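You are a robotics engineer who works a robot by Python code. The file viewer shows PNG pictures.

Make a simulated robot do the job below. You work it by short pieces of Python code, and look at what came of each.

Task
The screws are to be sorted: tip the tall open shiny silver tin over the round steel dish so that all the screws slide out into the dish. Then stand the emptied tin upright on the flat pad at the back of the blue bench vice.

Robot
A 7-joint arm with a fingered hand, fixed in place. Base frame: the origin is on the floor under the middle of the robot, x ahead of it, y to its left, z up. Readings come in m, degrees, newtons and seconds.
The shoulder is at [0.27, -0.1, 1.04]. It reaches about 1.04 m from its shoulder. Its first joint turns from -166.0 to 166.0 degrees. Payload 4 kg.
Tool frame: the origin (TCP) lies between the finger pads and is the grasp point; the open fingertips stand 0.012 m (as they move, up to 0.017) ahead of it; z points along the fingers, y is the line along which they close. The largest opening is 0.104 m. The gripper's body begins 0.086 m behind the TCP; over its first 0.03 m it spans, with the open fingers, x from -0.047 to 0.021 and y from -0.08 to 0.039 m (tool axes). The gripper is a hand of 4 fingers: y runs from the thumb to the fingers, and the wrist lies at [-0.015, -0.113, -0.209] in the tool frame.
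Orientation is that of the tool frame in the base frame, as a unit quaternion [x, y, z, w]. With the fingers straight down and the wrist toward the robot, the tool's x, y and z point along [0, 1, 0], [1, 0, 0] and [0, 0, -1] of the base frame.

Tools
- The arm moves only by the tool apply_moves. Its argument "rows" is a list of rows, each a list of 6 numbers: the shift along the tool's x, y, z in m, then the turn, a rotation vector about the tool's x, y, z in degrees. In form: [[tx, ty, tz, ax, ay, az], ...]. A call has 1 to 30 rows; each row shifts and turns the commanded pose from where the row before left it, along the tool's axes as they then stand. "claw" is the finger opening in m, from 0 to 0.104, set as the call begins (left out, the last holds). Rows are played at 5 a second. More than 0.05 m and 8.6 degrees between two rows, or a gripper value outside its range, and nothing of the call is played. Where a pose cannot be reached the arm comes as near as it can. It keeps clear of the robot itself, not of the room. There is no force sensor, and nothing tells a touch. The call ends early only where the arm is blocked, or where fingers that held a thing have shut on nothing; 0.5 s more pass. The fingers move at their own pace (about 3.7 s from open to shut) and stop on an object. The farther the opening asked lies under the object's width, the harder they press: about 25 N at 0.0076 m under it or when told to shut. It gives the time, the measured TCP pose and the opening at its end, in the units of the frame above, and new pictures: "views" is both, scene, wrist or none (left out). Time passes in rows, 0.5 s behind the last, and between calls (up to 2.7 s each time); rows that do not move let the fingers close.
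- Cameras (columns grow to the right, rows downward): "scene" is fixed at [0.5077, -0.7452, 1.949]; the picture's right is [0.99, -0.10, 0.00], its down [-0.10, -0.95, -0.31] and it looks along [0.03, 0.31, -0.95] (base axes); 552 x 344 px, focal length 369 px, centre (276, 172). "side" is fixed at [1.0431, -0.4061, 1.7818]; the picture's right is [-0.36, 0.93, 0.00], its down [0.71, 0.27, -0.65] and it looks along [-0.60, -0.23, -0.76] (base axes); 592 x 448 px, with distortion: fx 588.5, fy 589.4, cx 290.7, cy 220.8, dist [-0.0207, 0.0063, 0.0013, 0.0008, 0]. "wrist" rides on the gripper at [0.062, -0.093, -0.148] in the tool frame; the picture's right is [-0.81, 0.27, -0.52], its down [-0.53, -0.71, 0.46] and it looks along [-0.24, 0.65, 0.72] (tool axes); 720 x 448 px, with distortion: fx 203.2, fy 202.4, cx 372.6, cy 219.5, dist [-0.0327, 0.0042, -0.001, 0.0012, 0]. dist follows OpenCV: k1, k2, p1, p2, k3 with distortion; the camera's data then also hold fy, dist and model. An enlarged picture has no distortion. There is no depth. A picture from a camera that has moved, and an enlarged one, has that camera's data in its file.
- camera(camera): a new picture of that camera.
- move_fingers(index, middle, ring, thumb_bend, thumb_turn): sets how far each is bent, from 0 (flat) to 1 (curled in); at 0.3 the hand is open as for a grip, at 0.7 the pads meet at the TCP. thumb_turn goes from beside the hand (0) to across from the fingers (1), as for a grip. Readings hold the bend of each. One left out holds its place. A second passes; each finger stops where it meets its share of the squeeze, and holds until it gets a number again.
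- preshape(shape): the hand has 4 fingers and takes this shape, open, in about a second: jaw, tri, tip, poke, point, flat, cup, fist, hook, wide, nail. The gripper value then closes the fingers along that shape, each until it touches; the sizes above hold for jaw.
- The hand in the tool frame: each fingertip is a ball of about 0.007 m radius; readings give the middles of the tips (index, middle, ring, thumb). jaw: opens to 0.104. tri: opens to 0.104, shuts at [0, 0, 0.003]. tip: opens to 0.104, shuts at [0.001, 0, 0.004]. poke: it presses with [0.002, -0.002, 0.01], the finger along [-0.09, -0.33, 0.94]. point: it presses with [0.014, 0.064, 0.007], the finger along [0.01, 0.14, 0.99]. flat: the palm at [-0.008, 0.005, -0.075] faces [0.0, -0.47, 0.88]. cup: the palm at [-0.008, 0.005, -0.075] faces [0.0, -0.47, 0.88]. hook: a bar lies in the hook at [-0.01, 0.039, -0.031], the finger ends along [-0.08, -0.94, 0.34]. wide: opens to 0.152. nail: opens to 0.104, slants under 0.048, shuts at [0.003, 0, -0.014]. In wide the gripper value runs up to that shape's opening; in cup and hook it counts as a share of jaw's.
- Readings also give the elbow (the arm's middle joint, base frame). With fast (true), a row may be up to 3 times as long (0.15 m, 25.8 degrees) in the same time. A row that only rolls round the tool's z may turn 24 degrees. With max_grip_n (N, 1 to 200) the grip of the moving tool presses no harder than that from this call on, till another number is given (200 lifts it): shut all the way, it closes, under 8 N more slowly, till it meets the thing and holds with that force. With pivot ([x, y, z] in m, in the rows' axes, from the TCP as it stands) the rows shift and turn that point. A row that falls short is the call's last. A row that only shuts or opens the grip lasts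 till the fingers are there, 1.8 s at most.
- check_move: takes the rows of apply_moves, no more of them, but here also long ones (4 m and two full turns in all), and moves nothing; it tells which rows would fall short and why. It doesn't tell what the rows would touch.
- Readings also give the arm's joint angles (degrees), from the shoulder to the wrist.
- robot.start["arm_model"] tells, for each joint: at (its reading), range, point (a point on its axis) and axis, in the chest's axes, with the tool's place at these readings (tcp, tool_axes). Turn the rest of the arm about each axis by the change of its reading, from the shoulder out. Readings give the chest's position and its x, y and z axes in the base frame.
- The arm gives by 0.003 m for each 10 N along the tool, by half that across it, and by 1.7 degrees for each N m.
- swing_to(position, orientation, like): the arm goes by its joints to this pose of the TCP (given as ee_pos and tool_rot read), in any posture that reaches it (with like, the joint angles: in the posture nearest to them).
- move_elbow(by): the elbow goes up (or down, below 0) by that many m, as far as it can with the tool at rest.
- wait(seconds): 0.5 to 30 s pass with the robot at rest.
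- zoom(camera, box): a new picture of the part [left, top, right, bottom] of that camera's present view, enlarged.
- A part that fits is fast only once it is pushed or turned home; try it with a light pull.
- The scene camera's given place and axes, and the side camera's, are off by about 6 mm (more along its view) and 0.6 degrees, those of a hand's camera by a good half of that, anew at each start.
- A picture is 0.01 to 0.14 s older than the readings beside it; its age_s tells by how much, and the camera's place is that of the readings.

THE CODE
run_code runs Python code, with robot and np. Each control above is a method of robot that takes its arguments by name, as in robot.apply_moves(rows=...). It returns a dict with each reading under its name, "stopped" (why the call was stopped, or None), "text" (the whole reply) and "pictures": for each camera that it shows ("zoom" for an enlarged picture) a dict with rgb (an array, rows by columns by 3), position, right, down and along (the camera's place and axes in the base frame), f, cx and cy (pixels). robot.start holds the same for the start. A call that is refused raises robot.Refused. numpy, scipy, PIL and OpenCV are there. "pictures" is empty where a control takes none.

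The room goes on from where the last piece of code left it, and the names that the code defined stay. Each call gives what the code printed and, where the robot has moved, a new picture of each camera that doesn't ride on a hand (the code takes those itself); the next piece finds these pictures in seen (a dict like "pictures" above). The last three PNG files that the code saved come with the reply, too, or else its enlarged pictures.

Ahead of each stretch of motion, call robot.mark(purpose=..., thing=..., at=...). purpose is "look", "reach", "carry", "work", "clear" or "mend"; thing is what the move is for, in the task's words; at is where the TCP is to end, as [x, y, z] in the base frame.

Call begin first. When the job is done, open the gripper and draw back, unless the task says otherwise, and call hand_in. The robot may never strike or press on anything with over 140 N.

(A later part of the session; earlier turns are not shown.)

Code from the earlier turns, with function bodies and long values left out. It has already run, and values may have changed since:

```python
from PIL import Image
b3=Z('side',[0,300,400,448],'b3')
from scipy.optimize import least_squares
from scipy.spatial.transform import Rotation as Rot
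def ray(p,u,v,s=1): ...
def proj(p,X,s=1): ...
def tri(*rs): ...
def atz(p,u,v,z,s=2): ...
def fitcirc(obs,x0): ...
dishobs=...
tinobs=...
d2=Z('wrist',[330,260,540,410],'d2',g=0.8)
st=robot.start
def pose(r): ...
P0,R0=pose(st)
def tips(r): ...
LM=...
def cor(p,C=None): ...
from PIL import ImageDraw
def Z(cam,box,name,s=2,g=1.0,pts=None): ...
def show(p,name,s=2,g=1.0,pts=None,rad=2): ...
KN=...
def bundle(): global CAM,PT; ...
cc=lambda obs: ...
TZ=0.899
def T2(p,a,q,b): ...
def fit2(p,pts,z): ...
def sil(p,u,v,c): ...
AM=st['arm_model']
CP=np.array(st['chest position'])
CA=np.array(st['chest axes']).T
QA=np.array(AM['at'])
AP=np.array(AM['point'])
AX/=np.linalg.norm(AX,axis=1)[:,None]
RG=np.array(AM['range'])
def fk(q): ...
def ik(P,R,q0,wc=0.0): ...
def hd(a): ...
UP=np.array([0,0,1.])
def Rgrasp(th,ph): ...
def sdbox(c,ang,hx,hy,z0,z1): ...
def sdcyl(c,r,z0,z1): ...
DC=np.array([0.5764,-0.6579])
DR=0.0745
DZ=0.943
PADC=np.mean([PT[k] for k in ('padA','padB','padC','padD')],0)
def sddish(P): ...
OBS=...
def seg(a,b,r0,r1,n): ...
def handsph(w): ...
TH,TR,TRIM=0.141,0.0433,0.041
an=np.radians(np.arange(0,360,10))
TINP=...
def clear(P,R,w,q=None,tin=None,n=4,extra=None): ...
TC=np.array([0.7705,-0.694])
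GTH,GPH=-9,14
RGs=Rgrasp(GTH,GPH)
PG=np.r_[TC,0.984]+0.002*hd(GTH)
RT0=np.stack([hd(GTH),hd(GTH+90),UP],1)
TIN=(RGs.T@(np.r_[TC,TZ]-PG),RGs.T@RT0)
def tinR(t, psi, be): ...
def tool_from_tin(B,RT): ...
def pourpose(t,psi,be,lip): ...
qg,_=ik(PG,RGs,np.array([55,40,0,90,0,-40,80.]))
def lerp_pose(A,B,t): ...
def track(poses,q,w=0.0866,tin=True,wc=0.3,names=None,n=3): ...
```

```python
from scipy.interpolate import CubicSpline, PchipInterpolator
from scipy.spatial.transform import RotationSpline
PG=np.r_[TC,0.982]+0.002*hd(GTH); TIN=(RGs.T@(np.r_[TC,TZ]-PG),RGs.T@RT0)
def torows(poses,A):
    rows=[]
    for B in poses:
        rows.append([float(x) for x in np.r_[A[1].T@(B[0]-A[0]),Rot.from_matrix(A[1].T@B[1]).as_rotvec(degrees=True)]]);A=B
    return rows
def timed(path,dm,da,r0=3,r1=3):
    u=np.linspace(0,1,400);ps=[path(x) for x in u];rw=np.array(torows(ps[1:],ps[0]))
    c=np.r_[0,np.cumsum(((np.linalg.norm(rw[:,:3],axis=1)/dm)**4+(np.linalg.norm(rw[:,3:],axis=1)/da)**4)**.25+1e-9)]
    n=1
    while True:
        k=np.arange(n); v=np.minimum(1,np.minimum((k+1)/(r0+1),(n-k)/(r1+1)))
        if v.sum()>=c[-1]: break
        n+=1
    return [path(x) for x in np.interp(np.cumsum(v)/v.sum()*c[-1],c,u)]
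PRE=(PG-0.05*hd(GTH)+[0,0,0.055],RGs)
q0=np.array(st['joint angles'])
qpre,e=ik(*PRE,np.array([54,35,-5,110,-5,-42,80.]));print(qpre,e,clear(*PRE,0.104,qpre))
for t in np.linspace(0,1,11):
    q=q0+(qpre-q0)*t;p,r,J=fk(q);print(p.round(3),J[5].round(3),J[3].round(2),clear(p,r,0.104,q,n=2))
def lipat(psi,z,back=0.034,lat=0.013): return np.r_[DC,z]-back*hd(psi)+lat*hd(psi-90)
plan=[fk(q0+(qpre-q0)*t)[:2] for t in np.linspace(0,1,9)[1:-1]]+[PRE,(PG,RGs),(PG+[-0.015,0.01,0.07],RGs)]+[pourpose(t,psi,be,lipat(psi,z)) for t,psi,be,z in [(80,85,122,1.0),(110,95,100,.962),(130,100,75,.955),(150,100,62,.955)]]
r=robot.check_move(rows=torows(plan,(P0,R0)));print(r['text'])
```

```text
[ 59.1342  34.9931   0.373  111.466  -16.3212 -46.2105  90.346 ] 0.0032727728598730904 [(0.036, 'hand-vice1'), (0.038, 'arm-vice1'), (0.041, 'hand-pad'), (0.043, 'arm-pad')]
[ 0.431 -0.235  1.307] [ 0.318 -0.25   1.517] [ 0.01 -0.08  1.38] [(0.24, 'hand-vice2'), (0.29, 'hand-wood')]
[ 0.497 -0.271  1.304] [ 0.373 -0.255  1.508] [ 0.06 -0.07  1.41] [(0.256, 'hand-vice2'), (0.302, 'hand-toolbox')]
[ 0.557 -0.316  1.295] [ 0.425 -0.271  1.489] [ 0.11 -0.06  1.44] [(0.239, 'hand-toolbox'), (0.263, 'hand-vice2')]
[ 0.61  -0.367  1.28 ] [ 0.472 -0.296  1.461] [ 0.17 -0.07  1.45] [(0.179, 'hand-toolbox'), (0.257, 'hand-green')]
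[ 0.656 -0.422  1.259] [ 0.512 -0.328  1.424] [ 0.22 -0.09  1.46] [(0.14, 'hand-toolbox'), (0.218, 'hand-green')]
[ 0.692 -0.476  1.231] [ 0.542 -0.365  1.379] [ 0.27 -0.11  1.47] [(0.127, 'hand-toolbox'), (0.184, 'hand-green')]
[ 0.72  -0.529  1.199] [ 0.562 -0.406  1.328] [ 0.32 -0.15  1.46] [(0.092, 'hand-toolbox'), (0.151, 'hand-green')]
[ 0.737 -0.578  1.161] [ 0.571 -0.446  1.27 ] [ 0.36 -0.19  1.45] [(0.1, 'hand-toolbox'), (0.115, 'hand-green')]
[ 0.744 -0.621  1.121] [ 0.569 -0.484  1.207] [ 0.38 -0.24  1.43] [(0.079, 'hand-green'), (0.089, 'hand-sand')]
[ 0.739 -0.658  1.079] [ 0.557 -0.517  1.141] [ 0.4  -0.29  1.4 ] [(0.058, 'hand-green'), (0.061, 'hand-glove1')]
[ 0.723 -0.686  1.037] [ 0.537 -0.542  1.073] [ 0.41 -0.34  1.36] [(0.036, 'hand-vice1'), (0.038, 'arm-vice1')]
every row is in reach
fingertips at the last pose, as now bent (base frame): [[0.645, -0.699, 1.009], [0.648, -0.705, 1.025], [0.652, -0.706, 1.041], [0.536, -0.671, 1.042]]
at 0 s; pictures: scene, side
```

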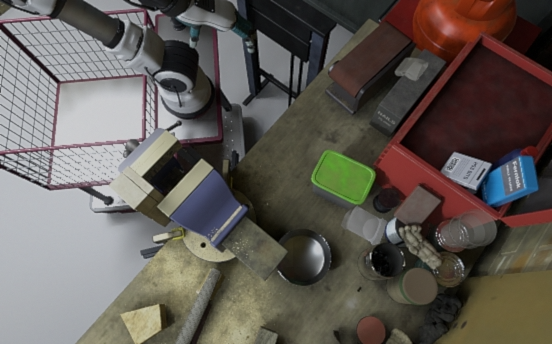

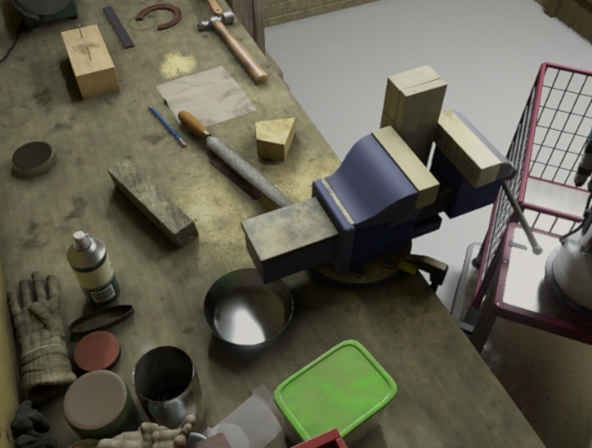

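```python
TINOBS={'TIN':sdcyl(TC,TR,0.9,1.04)}
PRE=(PG-0.048*hd(GTH)+[0,0,0.075],RGs)
qpre,e=ik(*PRE,np.array([54,35,-5,110,-5,-42,80.]));print(qpre,e)
pf0,rf0,_=fk(q0)
def appr(t):
    p,r,_=fk(q0+(qpre-q0)*t)
    p=p+(P0-pf0)*(1-t); r=Rot.from_rotvec(Rot.from_matrix(R0@rf0.T).as_rotvec()*(1-t)).as_matrix()@r
    p=p+np.array([-0.035,-0.025,0.0])*np.sin(np.pi*t)
    return p,Rot.from_matrix(r).as_matrix()
ps=timed(appr,0.042,7.5,2,3);print(len(ps))
q=q0
for p in ps:
    q,e=ik(*p,q);print(p[0].round(3),q.round(0),clear(*p,0.104,q,n=3,extra=TINOBS))
print(robot.check_move(rows=torows(ps,(P0,R0)))['text'])
```

```text
[ 59.2278  33.0451   0.7087 110.9135 -16.7284 -43.741   91.0091] 0.003619244675880946
23
[ 0.441 -0.242  1.306] [  8. -41. -21. 114.   2.  71. -27.] [(0.24, 'hand-vice2'), (0.291, 'hand-wood'), (0.328, 'arm-wood')]
[ 0.456 -0.253  1.306] [ 10. -39. -21. 114.   2.  68. -24.] [(0.243, 'hand-vice2'), (0.296, 'hand-wood'), (0.329, 'hand-green')]
[ 0.477 -0.272  1.305] [ 13. -36. -20. 114.   2.  64. -20.] [(0.246, 'hand-vice2'), (0.302, 'hand-wood'), (0.314, 'hand-green')]
[ 0.499 -0.292  1.302] [ 16. -33. -20. 114.   1.  59. -16.] [(0.247, 'hand-vice2'), (0.293, 'hand-toolbox'), (0.301, 'hand-green')]
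[ 0.52  -0.315  1.299] [ 18. -30. -19. 114.   1.  54. -12.] [(0.247, 'hand-vice2'), (0.269, 'hand-toolbox'), (0.289, 'hand-green')]
[ 0.541 -0.338  1.295] [ 20. -27. -19. 114.   1.  49.  -8.] [(0.244, 'hand-toolbox'), (0.245, 'hand-vice2'), (0.277, 'hand-green')]
[ 0.562 -0.363  1.289] [ 23. -24. -18. 114.   1.  43.  -3.] [(0.22, 'hand-toolbox'), (0.242, 'hand-vice2'), (0.268, 'hand-green')]
[ 0.582 -0.39   1.282] [ 25. -20. -18. 114.   1.  38.   1.] [(0.201, 'hand-toolbox'), (0.237, 'hand-vice2'), (0.259, 'hand-green')]
[ 0.601 -0.417  1.273] [ 27. -17. -18. 114.   1.  32.   5.] [(0.185, 'hand-toolbox'), (0.232, 'hand-vice2'), (0.247, 'hand-green')]
[ 0.62  -0.444  1.263] [ 28. -13. -18. 113.   2.  26.   9.] [(0.175, 'hand-toolbox'), (0.226, 'hand-green'), (0.232, 'hand-vice2')]
[ 0.638 -0.472  1.252] [ 29.  -9. -19. 113.   4.  21.  12.] [(0.171, 'hand-toolbox'), (0.207, 'hand-green'), (0.235, 'hand-vice2')]
[ 0.655 -0.499  1.239] [ 29.  -5. -21. 113.   9.  15.  12.] [(0.165, 'hand-toolbox'), (0.192, 'hand-green'), (0.232, 'hand-TIN')]
[ 0.671 -0.527  1.224] [ 28.  -1. -23. 113.  23.   9.   3.] [(0.145, 'hand-toolbox'), (0.176, 'hand-green'), (0.204, 'hand-TIN')]
[ 0.685 -0.553  1.207] [ 39.   3. -13. 113.  65.   5. -32.] [(0.133, 'hand-toolbox'), (0.159, 'hand-green'), (0.177, 'hand-TIN')]
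[ 0.698 -0.578  1.189] [ 23.   8. -33. 112. 116.  10. -76.] [(0.13, 'hand-toolbox'), (0.142, 'hand-green'), (0.149, 'hand-TIN')]
[ 0.709 -0.601  1.169] [ 20.  14. -39. 112. 131.  17. -82.] [(0.122, 'hand-TIN'), (0.124, 'hand-green'), (0.134, 'hand-toolbox')]
[ 0.718 -0.622  1.149] [ 21.  19. -41. 112. 139.  23. -82.] [(0.096, 'hand-TIN'), (0.106, 'hand-green'), (0.125, 'hand-glove1')]
[ 0.724 -0.641  1.128] [ 23.  24. -40. 111. 145.  30. -79.] [(0.07, 'hand-TIN'), (0.091, 'hand-green'), (0.1, 'hand-glove1')]
[ 0.728 -0.657  1.107] [ 26.  28. -39. 111. 149.  36. -76.] [(0.047, 'hand-TIN'), (0.079, 'hand-green'), (0.081, 'hand-glove1')]
[ 0.729 -0.671  1.087] [ 29.  32. -37. 111. 153.  41. -73.] [(0.027, 'hand-TIN'), (0.068, 'hand-glove1'), (0.073, 'hand-green')]
[ 0.728 -0.679  1.072] [ 31.  35. -35. 111. 156.  45. -70.] [(0.022, 'hand-TIN'), (0.061, 'hand-vice1'), (0.063, 'arm-vice1')]
[ 0.726 -0.684  1.062] [ 33.  37. -34. 111. 157.  48. -68.] [(0.023, 'hand-TIN'), (0.05, 'hand-vice1'), (0.052, 'arm-vice1')]
[ 0.725 -0.687  1.057] [ 33.  37. -33. 111. 158.  50. -67.] [(0.024, 'hand-TIN'), (0.045, 'hand-vice1'), (0.047, 'arm-vice1')]
every row is in reach
fingertips at the last pose, as now bent (base frame): [[0.72, -0.744, 1.066], [0.716, -0.744, 1.049], [0.709, -0.743, 1.034], [0.735, -0.628, 1.06]]
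at 0 s; pictures: scene, side
```

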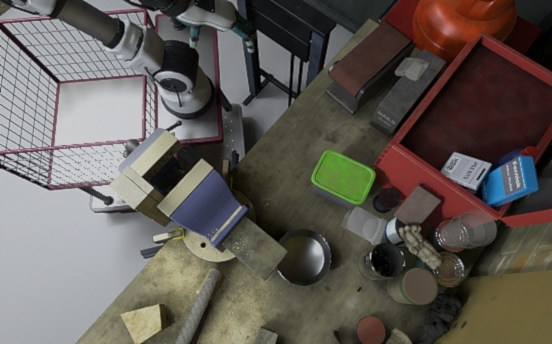

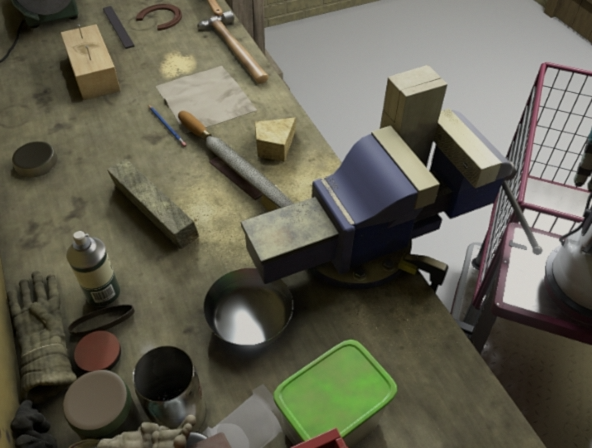

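```python
PRE=(PG-0.048*hd(GTH)+[0,0,0.085],RGs)
for g in ([54,35,-5,110,-5,-42,80.],[45,35,-18,110,0,-42,70.],[62,35,10,110,-25,-42,95.]):
    qq,e=ik(*PRE,np.array(g));print(qq.round(1),e)
    for t in (0.6,0.7,0.8,0.85,0.9,0.95,1):
        q=q0+(qq-q0)*t;p,r,J=fk(q);print('  ',p.round(3),clear(p,r,0.104,q,n=3,extra=TINOBS))
```

```text
[ 59.4  32.    0.9 110.7 -17.1 -42.6  91.4] 0.003859230683969206
   [ 0.714 -0.524  1.215] [(0.098, 'hand-toolbox'), (0.167, 'hand-green'), (0.184, 'hand-glove1')]
   [ 0.733 -0.573  1.181] [(0.099, 'hand-toolbox'), (0.134, 'hand-TIN'), (0.135, 'hand-green')]
   [ 0.741 -0.617  1.145] [(0.086, 'hand-TIN'), (0.102, 'hand-green'), (0.109, 'hand-glove1')]
   [ 0.741 -0.637  1.125] [(0.063, 'hand-TIN'), (0.088, 'hand-glove1'), (0.089, 'hand-green')]
   [ 0.738 -0.655  1.106] [(0.04, 'hand-TIN'), (0.072, 'hand-glove1'), (0.079, 'hand-green')]
   [ 0.733 -0.672  1.086] [(0.023, 'hand-TIN'), (0.064, 'hand-glove1'), (0.07, 'hand-jar')]
   [ 0.725 -0.687  1.067] [(0.026, 'hand-TIN'), (0.05, 'hand-vice1'), (0.052, 'arm-vice1')]
[ 54.4  32.1  -5.4 110.7 -18.3 -43.4  95.5] 0.006958265626157376
   [ 0.71  -0.531  1.217] [(0.102, 'hand-toolbox'), (0.169, 'hand-green'), (0.186, 'hand-TIN')]
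   [ 0.729 -0.579  1.184] [(0.105, 'hand-toolbox'), (0.136, 'hand-TIN'), (0.138, 'hand-green')]
   [ 0.738 -0.622  1.148] [(0.089, 'hand-TIN'), (0.106, 'hand-green'), (0.11, 'hand-glove1')]
   [ 0.738 -0.641  1.128] [(0.066, 'hand-TIN'), (0.089, 'hand-glove1'), (0.092, 'hand-green')]
   [ 0.736 -0.658  1.108] [(0.043, 'hand-TIN'), (0.073, 'hand-glove1'), (0.083, 'hand-glove3')]
   [ 0.732 -0.673  1.088] [(0.025, 'hand-TIN'), (0.064, 'hand-glove1'), (0.072, 'hand-jar')]
   [ 0.725 -0.687  1.067] [(0.026, 'hand-TIN'), (0.05, 'hand-vice1'), (0.052, 'arm-vice1')]
[ 62.   32.1   4.3 110.7 -16.3 -42.1  89.2] 0.002362123933429679
   [ 0.716 -0.52   1.213] [(0.095, 'hand-toolbox'), (0.165, 'hand-green'), (0.182, 'hand-glove1')]
   [ 0.735 -0.57   1.179] [(0.096, 'hand-toolbox'), (0.132, 'hand-TIN'), (0.133, 'hand-green')]
   [ 0.743 -0.615  1.142] [(0.084, 'hand-TIN'), (0.1, 'hand-green'), (0.107, 'hand-sand')]
   [ 0.743 -0.635  1.123] [(0.061, 'hand-TIN'), (0.086, 'hand-green'), (0.087, 'hand-glove1')]
   [ 0.74  -0.654  1.104] [(0.038, 'hand-TIN'), (0.071, 'hand-glove1'), (0.078, 'hand-green')]
   [ 0.734 -0.671  1.086] [(0.022, 'hand-TIN'), (0.063, 'hand-glove1'), (0.07, 'hand-jar')]
   [ 0.725 -0.687  1.067] [(0.026, 'hand-TIN'), (0.05, 'hand-vice1'), (0.052, 'arm-vice1')]
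at 0 s; pictures: none, as the robot has not moved
```

```python
def rep(r):
    global LAST
    LAST=r; print('stopped',r['stopped']); print(r['text'])
    P,R=pose(r); print('err',(P-CMD[0]).round(4),Rot.from_matrix(R@CMD[1].T).as_rotvec(degrees=True).round(2))
robot.mark(purpose='reach',thing='tall open shiny silver tin',at=[float(x) for x in PG])
r=robot.swing_to(position=[float(x) for x in PRE[0]],orientation=[float(x) for x in Rot.from_matrix(PRE[1]).as_quat()],like=[57,32,-2,110.7,-17.6,-43,93])
CMD=PRE; rep(r); rpre=r
f1=Z('scene',[280,180,440,300],'f1',g=0.7,pts=tips(r))
f2=Z('side',[90,220,370,440],'f2',g=0.7,pts=tips(r))
f3=Z('wrist',[250,130,520,400],'f3',g=0.9,pts=tips(r))
```

```text
stopped None
t: 4.3
ee_pos: [0.7259, -0.6873, 1.0661]
tool_rot: [0.786, -0.064, 0.612, 0.05]
width: 0.1039
shape: jaw
bend: [0.3, 0.3, 0.3, 0.3, 0.97]
fingertips: [[0.0053, 0.058, 0.0026], [-0.0113, 0.0587, 0.0045], [-0.0283, 0.0593, -0.0001], [-0.0001, -0.0589, 0.0011]]
joint angles: [57.0, 31.4, -2.2, 111.3, -17.6, -42.8, 93.3]
elbow: [0.4056, -0.3141, 1.3805]
chest position: [0.271, -0.002, 1.0385]
chest axes: [[1.0, 0.0, -0.0016], [0.0, 1.0, 0.0019], [0.0016, -0.0019, 1.0]]
err [ 0.0008 -0.0005 -0.0009] [ 0.02  0.19 -0.32]
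at 4 s; pictures: scene, side, f1.png, f2.png, f3.png
```

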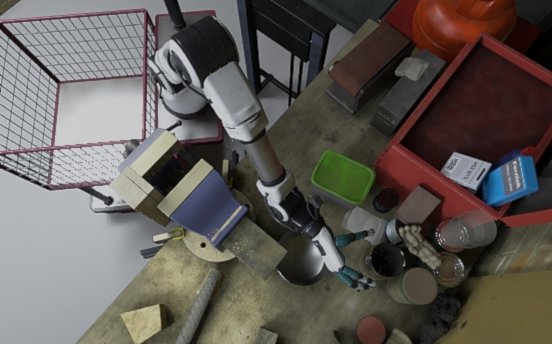

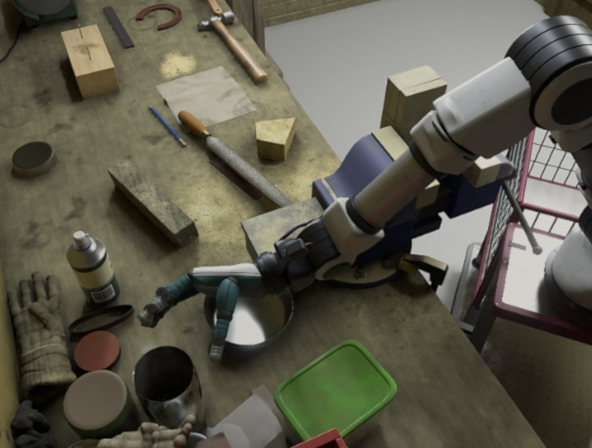

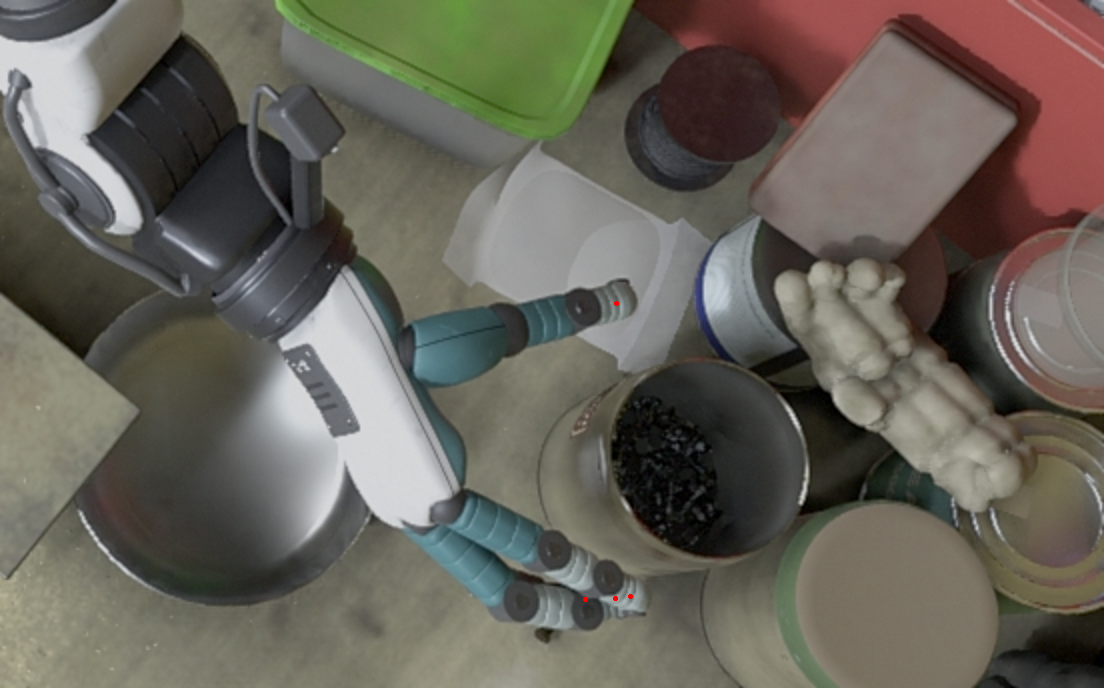

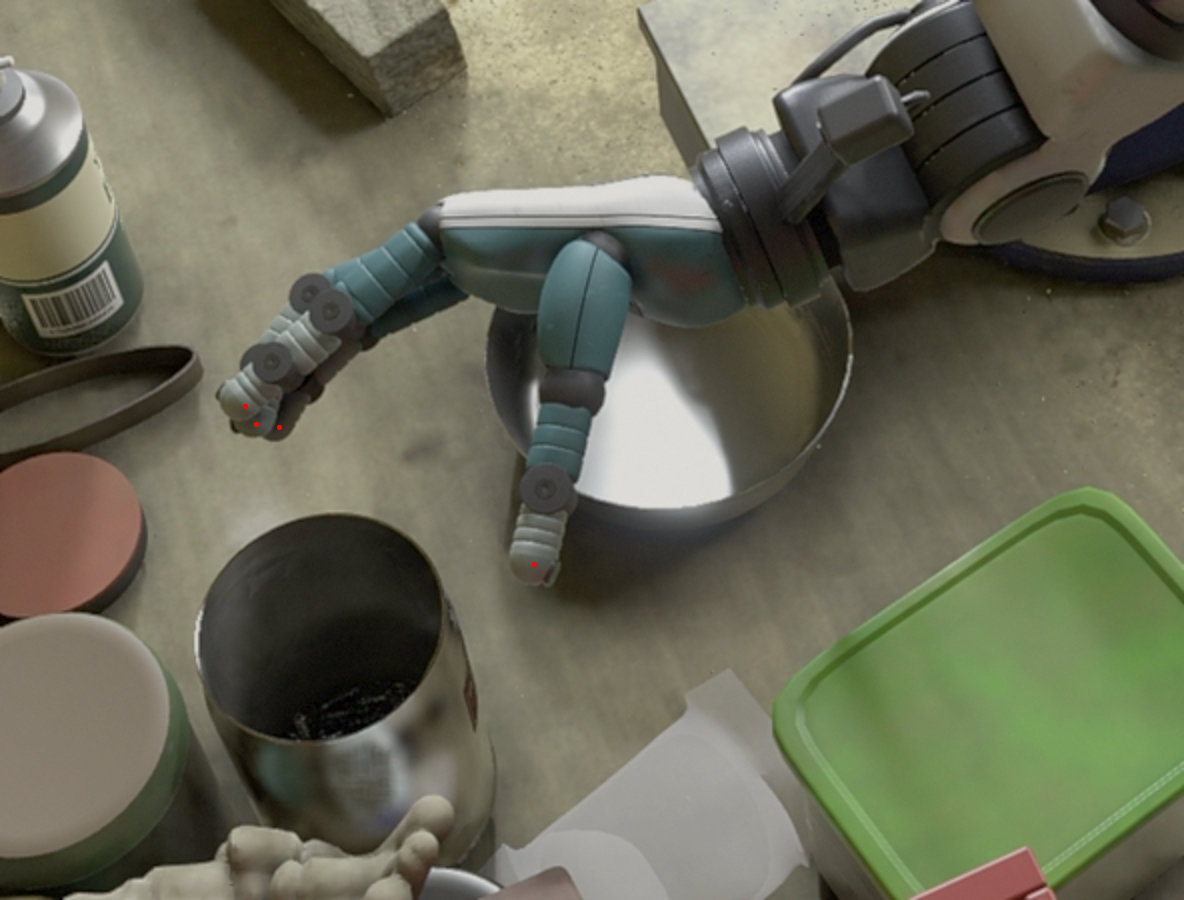

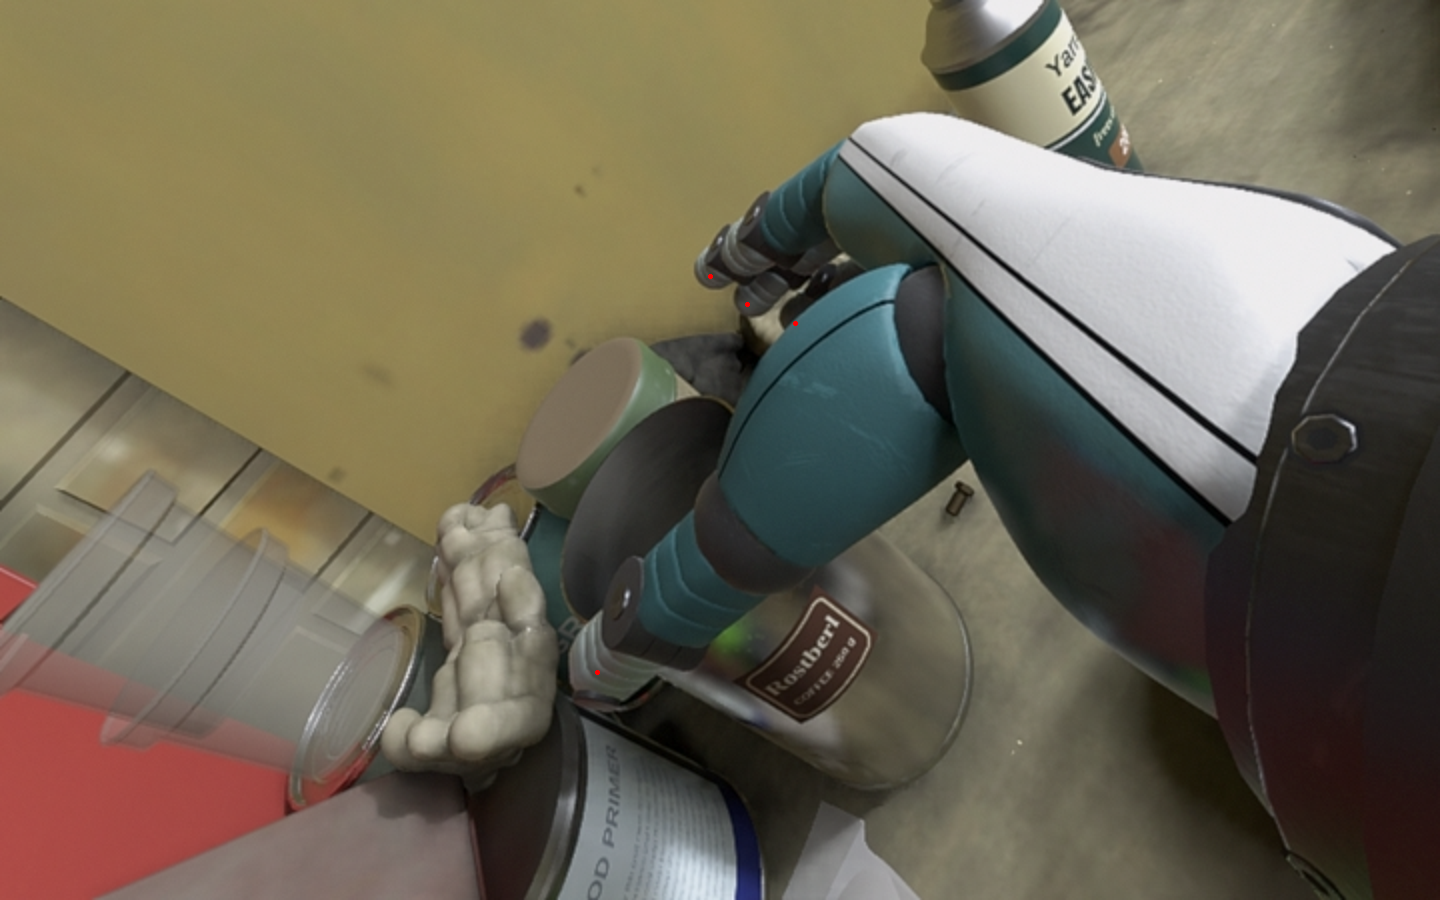

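```python
T1=tips(rpre)
KN+=[(f1,619,300,T1[3],0.001),(f1,630,594,T1[0],0.001),(f2,534,562,T1[3],0.001),(f2,241,401,T1[0],0.001)]
LM['bolt0'].append((f3,960,497)); LM['T_speck'].append((f3,1019,744))
bundle()
for k in ('padA','padB','padC','padD','T_speck','T_spot'): print(k,PT[k])
print('dish',fitcirc(cc(dishobs),[0.6,-0.7,0.9,0.08]))
print('tin',fitcirc(cc(tinobs+[(f3,[(700,397),(640,425),(590,485),(562,570),(572,612)],2)]),[0.8,-0.7,1.0,0.05]))
def showS(p,name,P,R,w,g=0.7):
    show(p,name,2,g); im=Image.open(name+'.png'); d=ImageDraw.Draw(im); S=handsph(w); C=P+S[:,:3]@R.T; q=cor(p)
    for (u,v),c,r in zip(proj(q,C,2),C,S[:,3]):
        rr=r*2*q['f']/((c-q['position'])@q['along']); d.ellipse([u-rr,v-rr,u+rr,v+rr],outline=(255,0,0))
    im.save(name+'.png')
showS(f1,'g1',*pose(rpre),0.104);showS(f2,'g2',*pose(rpre),0.104)
```

```text
cost 27.568933168843667 172 1.8087762821582447 sd padA [0.0007 0.0007 0.0013]
scene [-0.005  -0.0013 -0.0009] [ 0.031  -0.4867 -0.1232]
side [-0.001  -0.0031 -0.0017] [-0.2994  0.2355  0.0706]
wrist [-0.0006 -0.0004  0.0069] [ 0.1981 -0.1494  0.0042]
padA [ 0.5348 -0.6493  1.0162]
padB [ 0.4715 -0.7128  1.0164]
padC [ 0.3728 -0.6143  1.0162]
padD [ 0.4367 -0.5511  1.0165]
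T_speck [ 0.7164 -0.6629  0.8955]
T_spot [ 0.4103 -0.8461  0.8962]
dish (array([ 0.5753, -0.6585,  0.9402,  0.0747]), np.float64(0.0010847265921160865))
tin (array([ 0.77  , -0.6949,  1.0355,  0.0411]), np.float64(0.0016948457874492312))
at 4 s; pictures: g1.png, g2.png
```

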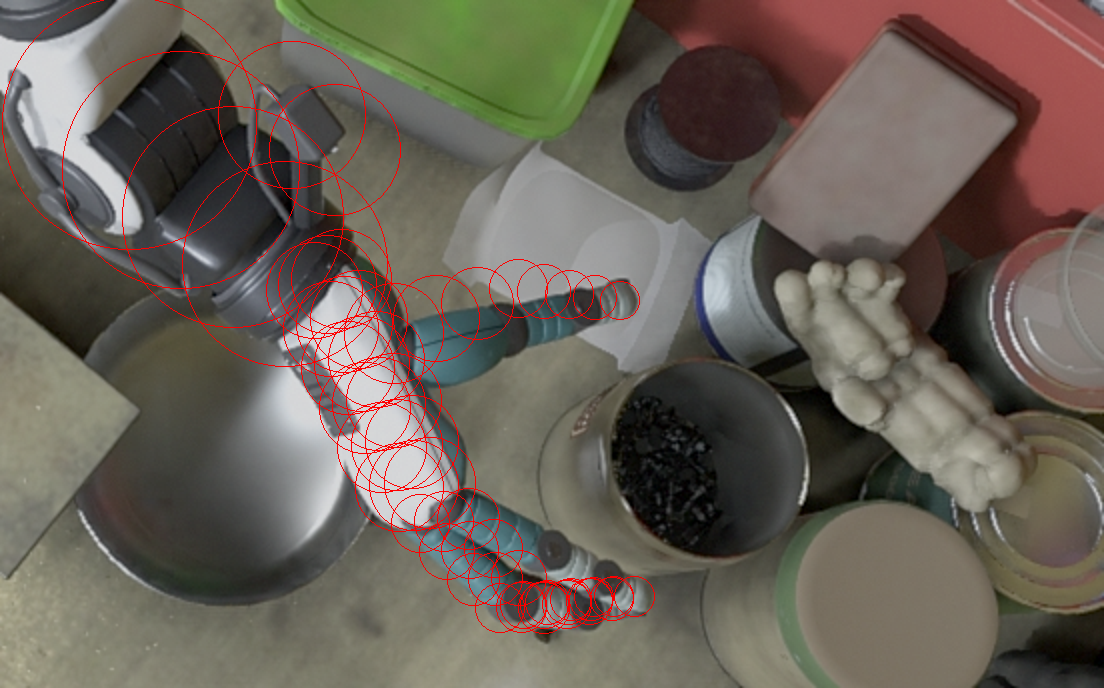

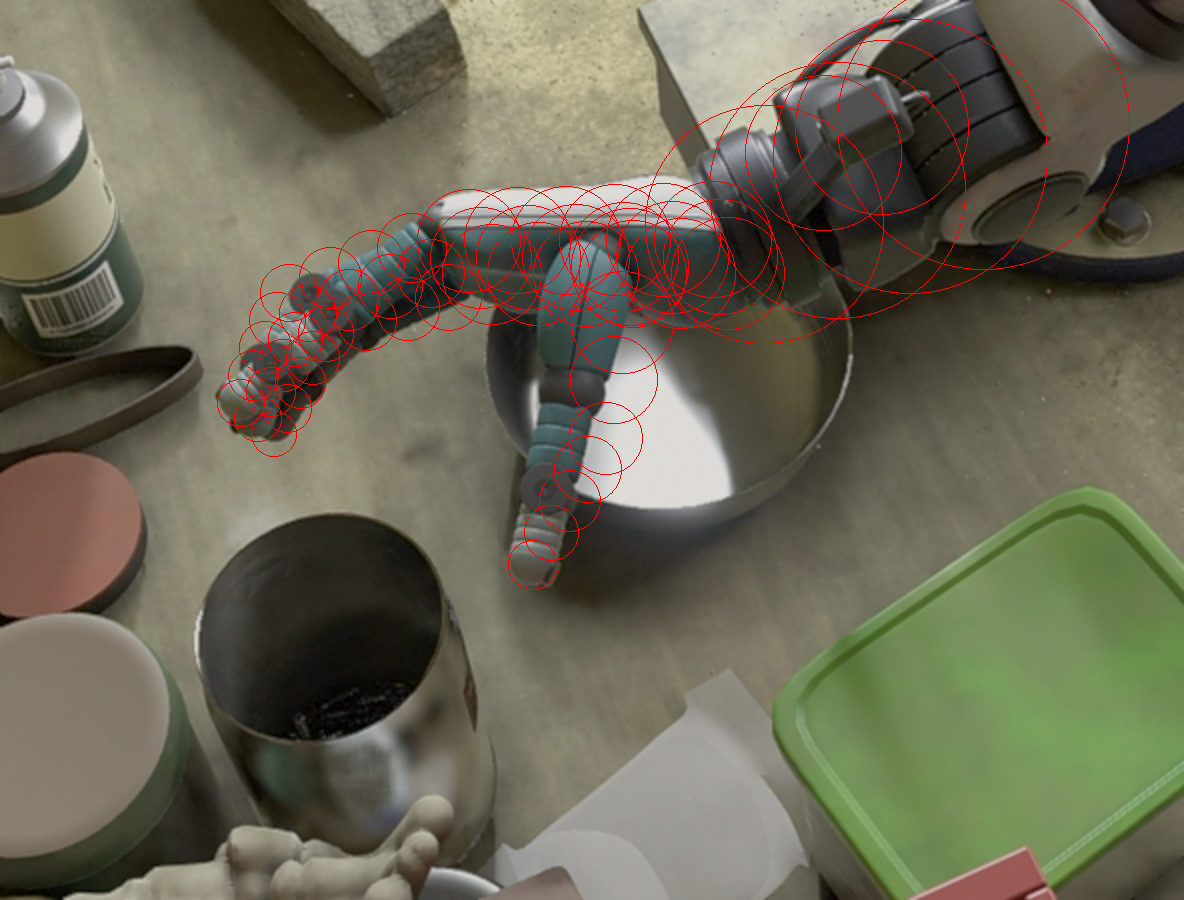

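```python
Pm,Rm=pose(rpre)
JT={}
for n,a,b in [('thIP',(582,306),(546,490)),('ixPIP',(553,550),(332,312)),('ixDIP',(607,577),(267,363)),('midPIP',(520,601),(311,295)),('thMCP',(512,330),(574,390))]:
    X,e=T2(f1,a,f2,b);JT[n]=Rm.T@(X-Pm);print(n,JT[n],e)
TC=np.array([0.7698,-0.6947]);TZ=0.8965
for d in (0,0.003,0.006):
  for lat in (0,0.002):
    P=np.r_[TC,0.98]+d*hd(GTH)+lat*hd(GTH+90)
    o={n:round(np.linalg.norm((P+RGs@(v-[0.008*(n!='thMCP'),0,0]))[:2]-TC)-TR-0.0085,4) for n,v in JT.items()}
    print(d,lat,o,[round(np.linalg.norm((P+RGs@v)[:2]-TC)-TR-0.007,4) for v in np.array(rpre['fingertips'])])
h1=Z('scene',[325,220,400,300],'h1',g=0.7)
```

```text
thIP [ 0.0098 -0.0531 -0.02  ] [0.0003, 0.0003]
ixPIP [ 0.0163  0.0444 -0.0369] [0.0, 0.0]
ixDIP [ 0.015   0.0538 -0.0124] [0.0012, 0.0012]
midPIP [-0.0025  0.064  -0.0418] [0.0003, 0.0003]
thMCP [ 0.0096 -0.0417 -0.0521] [0.0014, 0.0014]
0 0 {'thIP': np.float64(0.0046), 'ixPIP': np.float64(0.004), 'ixDIP': np.float64(0.003), 'midPIP': np.float64(0.0254), 'thMCP': np.float64(0.0119)} [np.float64(0.0078), np.float64(0.0084), np.float64(0.0094), np.float64(0.0086)]
0 0.002 {'thIP': np.float64(0.0065), 'ixPIP': np.float64(0.0024), 'ixDIP': np.float64(0.001), 'midPIP': np.float64(0.0237), 'thMCP': np.float64(0.0132)} [np.float64(0.0058), np.float64(0.0064), np.float64(0.0074), np.float64(0.0106)]
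0.003 0 {'thIP': np.float64(0.0037), 'ixPIP': np.float64(0.0023), 'ixDIP': np.float64(0.0025), 'midPIP': np.float64(0.0237), 'thMCP': np.float64(0.0097)} [np.float64(0.0081), np.float64(0.0086), np.float64(0.0091), np.float64(0.0087)]
0.003 0.002 {'thIP': np.float64(0.0056), 'ixPIP': np.float64(0.0006), 'ixDIP': np.float64(0.0005), 'midPIP': np.float64(0.0221), 'thMCP': np.float64(0.011)} [np.float64(0.0061), np.float64(0.0066), np.float64(0.0071), np.float64(0.0107)]
0.006 0 {'thIP': np.float64(0.0029), 'ixPIP': np.float64(0.0006), 'ixDIP': np.float64(0.0022), 'midPIP': np.float64(0.0222), 'thMCP': np.float64(0.0075)} [np.float64(0.0085), np.float64(0.0089), np.float64(0.009), np.float64(0.009)]
0.006 0.002 {'thIP': np.float64(0.0048), 'ixPIP': np.float64(-0.0011), 'ixDIP': np.float64(0.0002), 'midPIP': np.float64(0.0205), 'thMCP': np.float64(0.0089)} [np.float64(0.0066), np.float64(0.0069), np.float64(0.007), np.float64(0.011)]
at 4 s; pictures: h1.png
```

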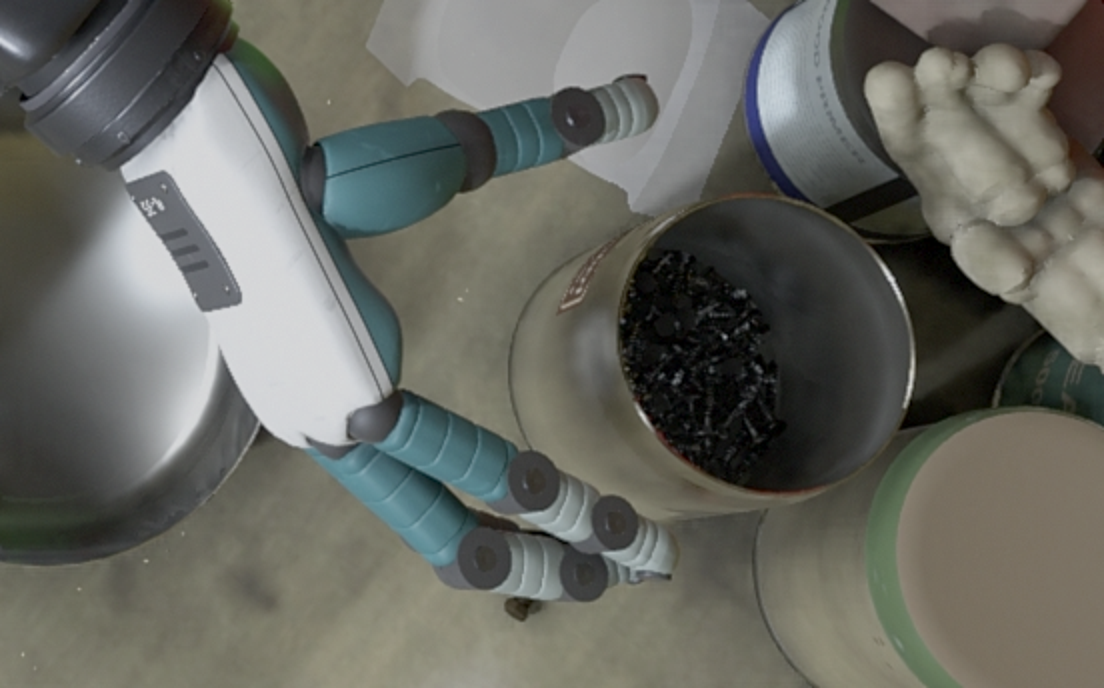

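```python
DC=np.array([0.5753,-0.6585]);DZ=0.941
PADC=np.mean([PT[k] for k in ('padA','padB','padC','padD')],0)
OBS['pad']=sdbox(PADC[:2],-45,0.0697,0.045,0.943,1.017)
PG=np.r_[TC,0.979]+0.001*hd(GTH)-0.0006*hd(GTH+90)
def bez(*P):
    P=[np.array(p,float) for p in P]
    def f(t):
        Q=P
        while len(Q)>1: Q=[a+(b-a)*t for a,b in zip(Q,Q[1:])]
        return Q[0]
    return f
b=bez(PRE[0],PG-0.03*hd(GTH)+[0,0,0.012],PG)
ps=timed(lambda t:(b(t),RGs),0.016,5,1,4)
q=np.array(LAST['joint angles']); worst=1
for p in ps:
    q,e=ik(*p,q);c=clear(*p,0.104,q,n=3);worst=min(worst,c[0][0]);print(p[0].round(3),c)
def go(ps,**k):
    global CMD
    r=robot.apply_moves(rows=torows(ps,CMD),**k); CMD=ps[-1]; rep(r); return r
assert worst>0.008
r=go(ps)
ok=r['stopped'] is None and np.linalg.norm(pose(r)[0]-PG)<0.003
k0=Z('scene',[320,210,440,300],'k0',g=0.7,pts=tips(r))
if ok:
    r=go([CMD],claw=0.0)
k1=Z('scene',[320,210,440,300],'k1',g=0.7,pts=tips(r))
k2=Z('side',[100,300,290,445],'k2',g=0.7,pts=tips(r))
```

```text
[ 0.727 -0.687  1.059] [(0.048, 'hand-vice1'), (0.049, 'arm-vice1'), (0.057, 'hand-pad')]
[ 0.731 -0.688  1.044] [(0.045, 'hand-vice1'), (0.047, 'arm-vice1'), (0.05, 'hand-pad')]
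[ 0.735 -0.689  1.029] [(0.044, 'hand-pad'), (0.046, 'arm-pad'), (0.046, 'arm-vice1')]
[ 0.741 -0.69   1.014] [(0.041, 'hand-pad'), (0.043, 'arm-pad'), (0.044, 'hand-green')]
[ 0.748 -0.692  1.   ] [(0.035, 'hand-dish'), (0.038, 'hand-green'), (0.039, 'hand-jar')]
[ 0.756 -0.693  0.99 ] [(0.026, 'hand-dish'), (0.031, 'hand-jar'), (0.034, 'arm-green')]
[ 0.763 -0.694  0.984] [(0.02, 'hand-dish'), (0.024, 'hand-jar'), (0.028, 'arm-green')]
[ 0.768 -0.695  0.98 ] [(0.017, 'hand-dish'), (0.019, 'hand-jar'), (0.025, 'arm-green')]
[ 0.771 -0.695  0.979] [(0.016, 'hand-dish'), (0.016, 'hand-jar'), (0.023, 'arm-green')]
stopped None
t: 6.6
ee_pos: [0.7729, -0.6965, 0.9794]
tool_rot: [0.786, -0.064, 0.613, 0.047]
width: 0.1039
shape: jaw
bend: [0.3, 0.3, 0.3, 0.3, 0.97]
fingertips: [[0.0053, 0.058, 0.0026], [-0.0113, 0.0587, 0.0045], [-0.0283, 0.0593, -0.0001], [-0.0001, -0.0589, 0.0011]]
joint angles: [53.5, 43.3, -2.0, 105.8, -10.8, -48.4, 88.5]
elbow: [0.4597, -0.3584, 1.3229]
joints allow a turn about the tool's z of: [200.0, -360.0]
chest position: [0.2711, -0.0022, 1.0385]
chest axes: [[1.0, 0.0, -0.0017], [0.0, 1.0, 0.0021], [0.0017, -0.0021, 1.0]]
err [ 0.0022 -0.0011  0.0004] [ 0.28  0.08 -0.11]
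stopped None
t: 8.3
ee_pos: [0.7729, -0.6964, 0.9793]
tool_rot: [0.786, -0.062, 0.613, 0.049]
width: 0.0752
shape: jaw
bend: [0.41, 0.4, 0.4, 0.44, 0.99]
fingertips: [[0.0059, 0.0443, 0.0038], [-0.0117, 0.0466, 0.0035], [-0.028, 0.047, 0.0005], [-0.0001, -0.046, 0.0033]]
joint angles: [53.4, 43.3, -2.0, 105.8, -10.8, -48.6, 88.4]
elbow: [0.4597, -0.3584, 1.3229]
joints allow a turn about the tool's z of: [200.0, -360.0]
chest position: [0.2711, -0.0022, 1.0385]
chest axes: [[1.0, 0.0, -0.0017], [0.0, 1.0, 0.0021], [0.0017, -0.0021, 1.0]]
err [ 0.0022 -0.001   0.0003] [-0.04  0.1  -0.07]
at 8 s; pictures: scene, side, k0.png, k1.png, k2.png
```

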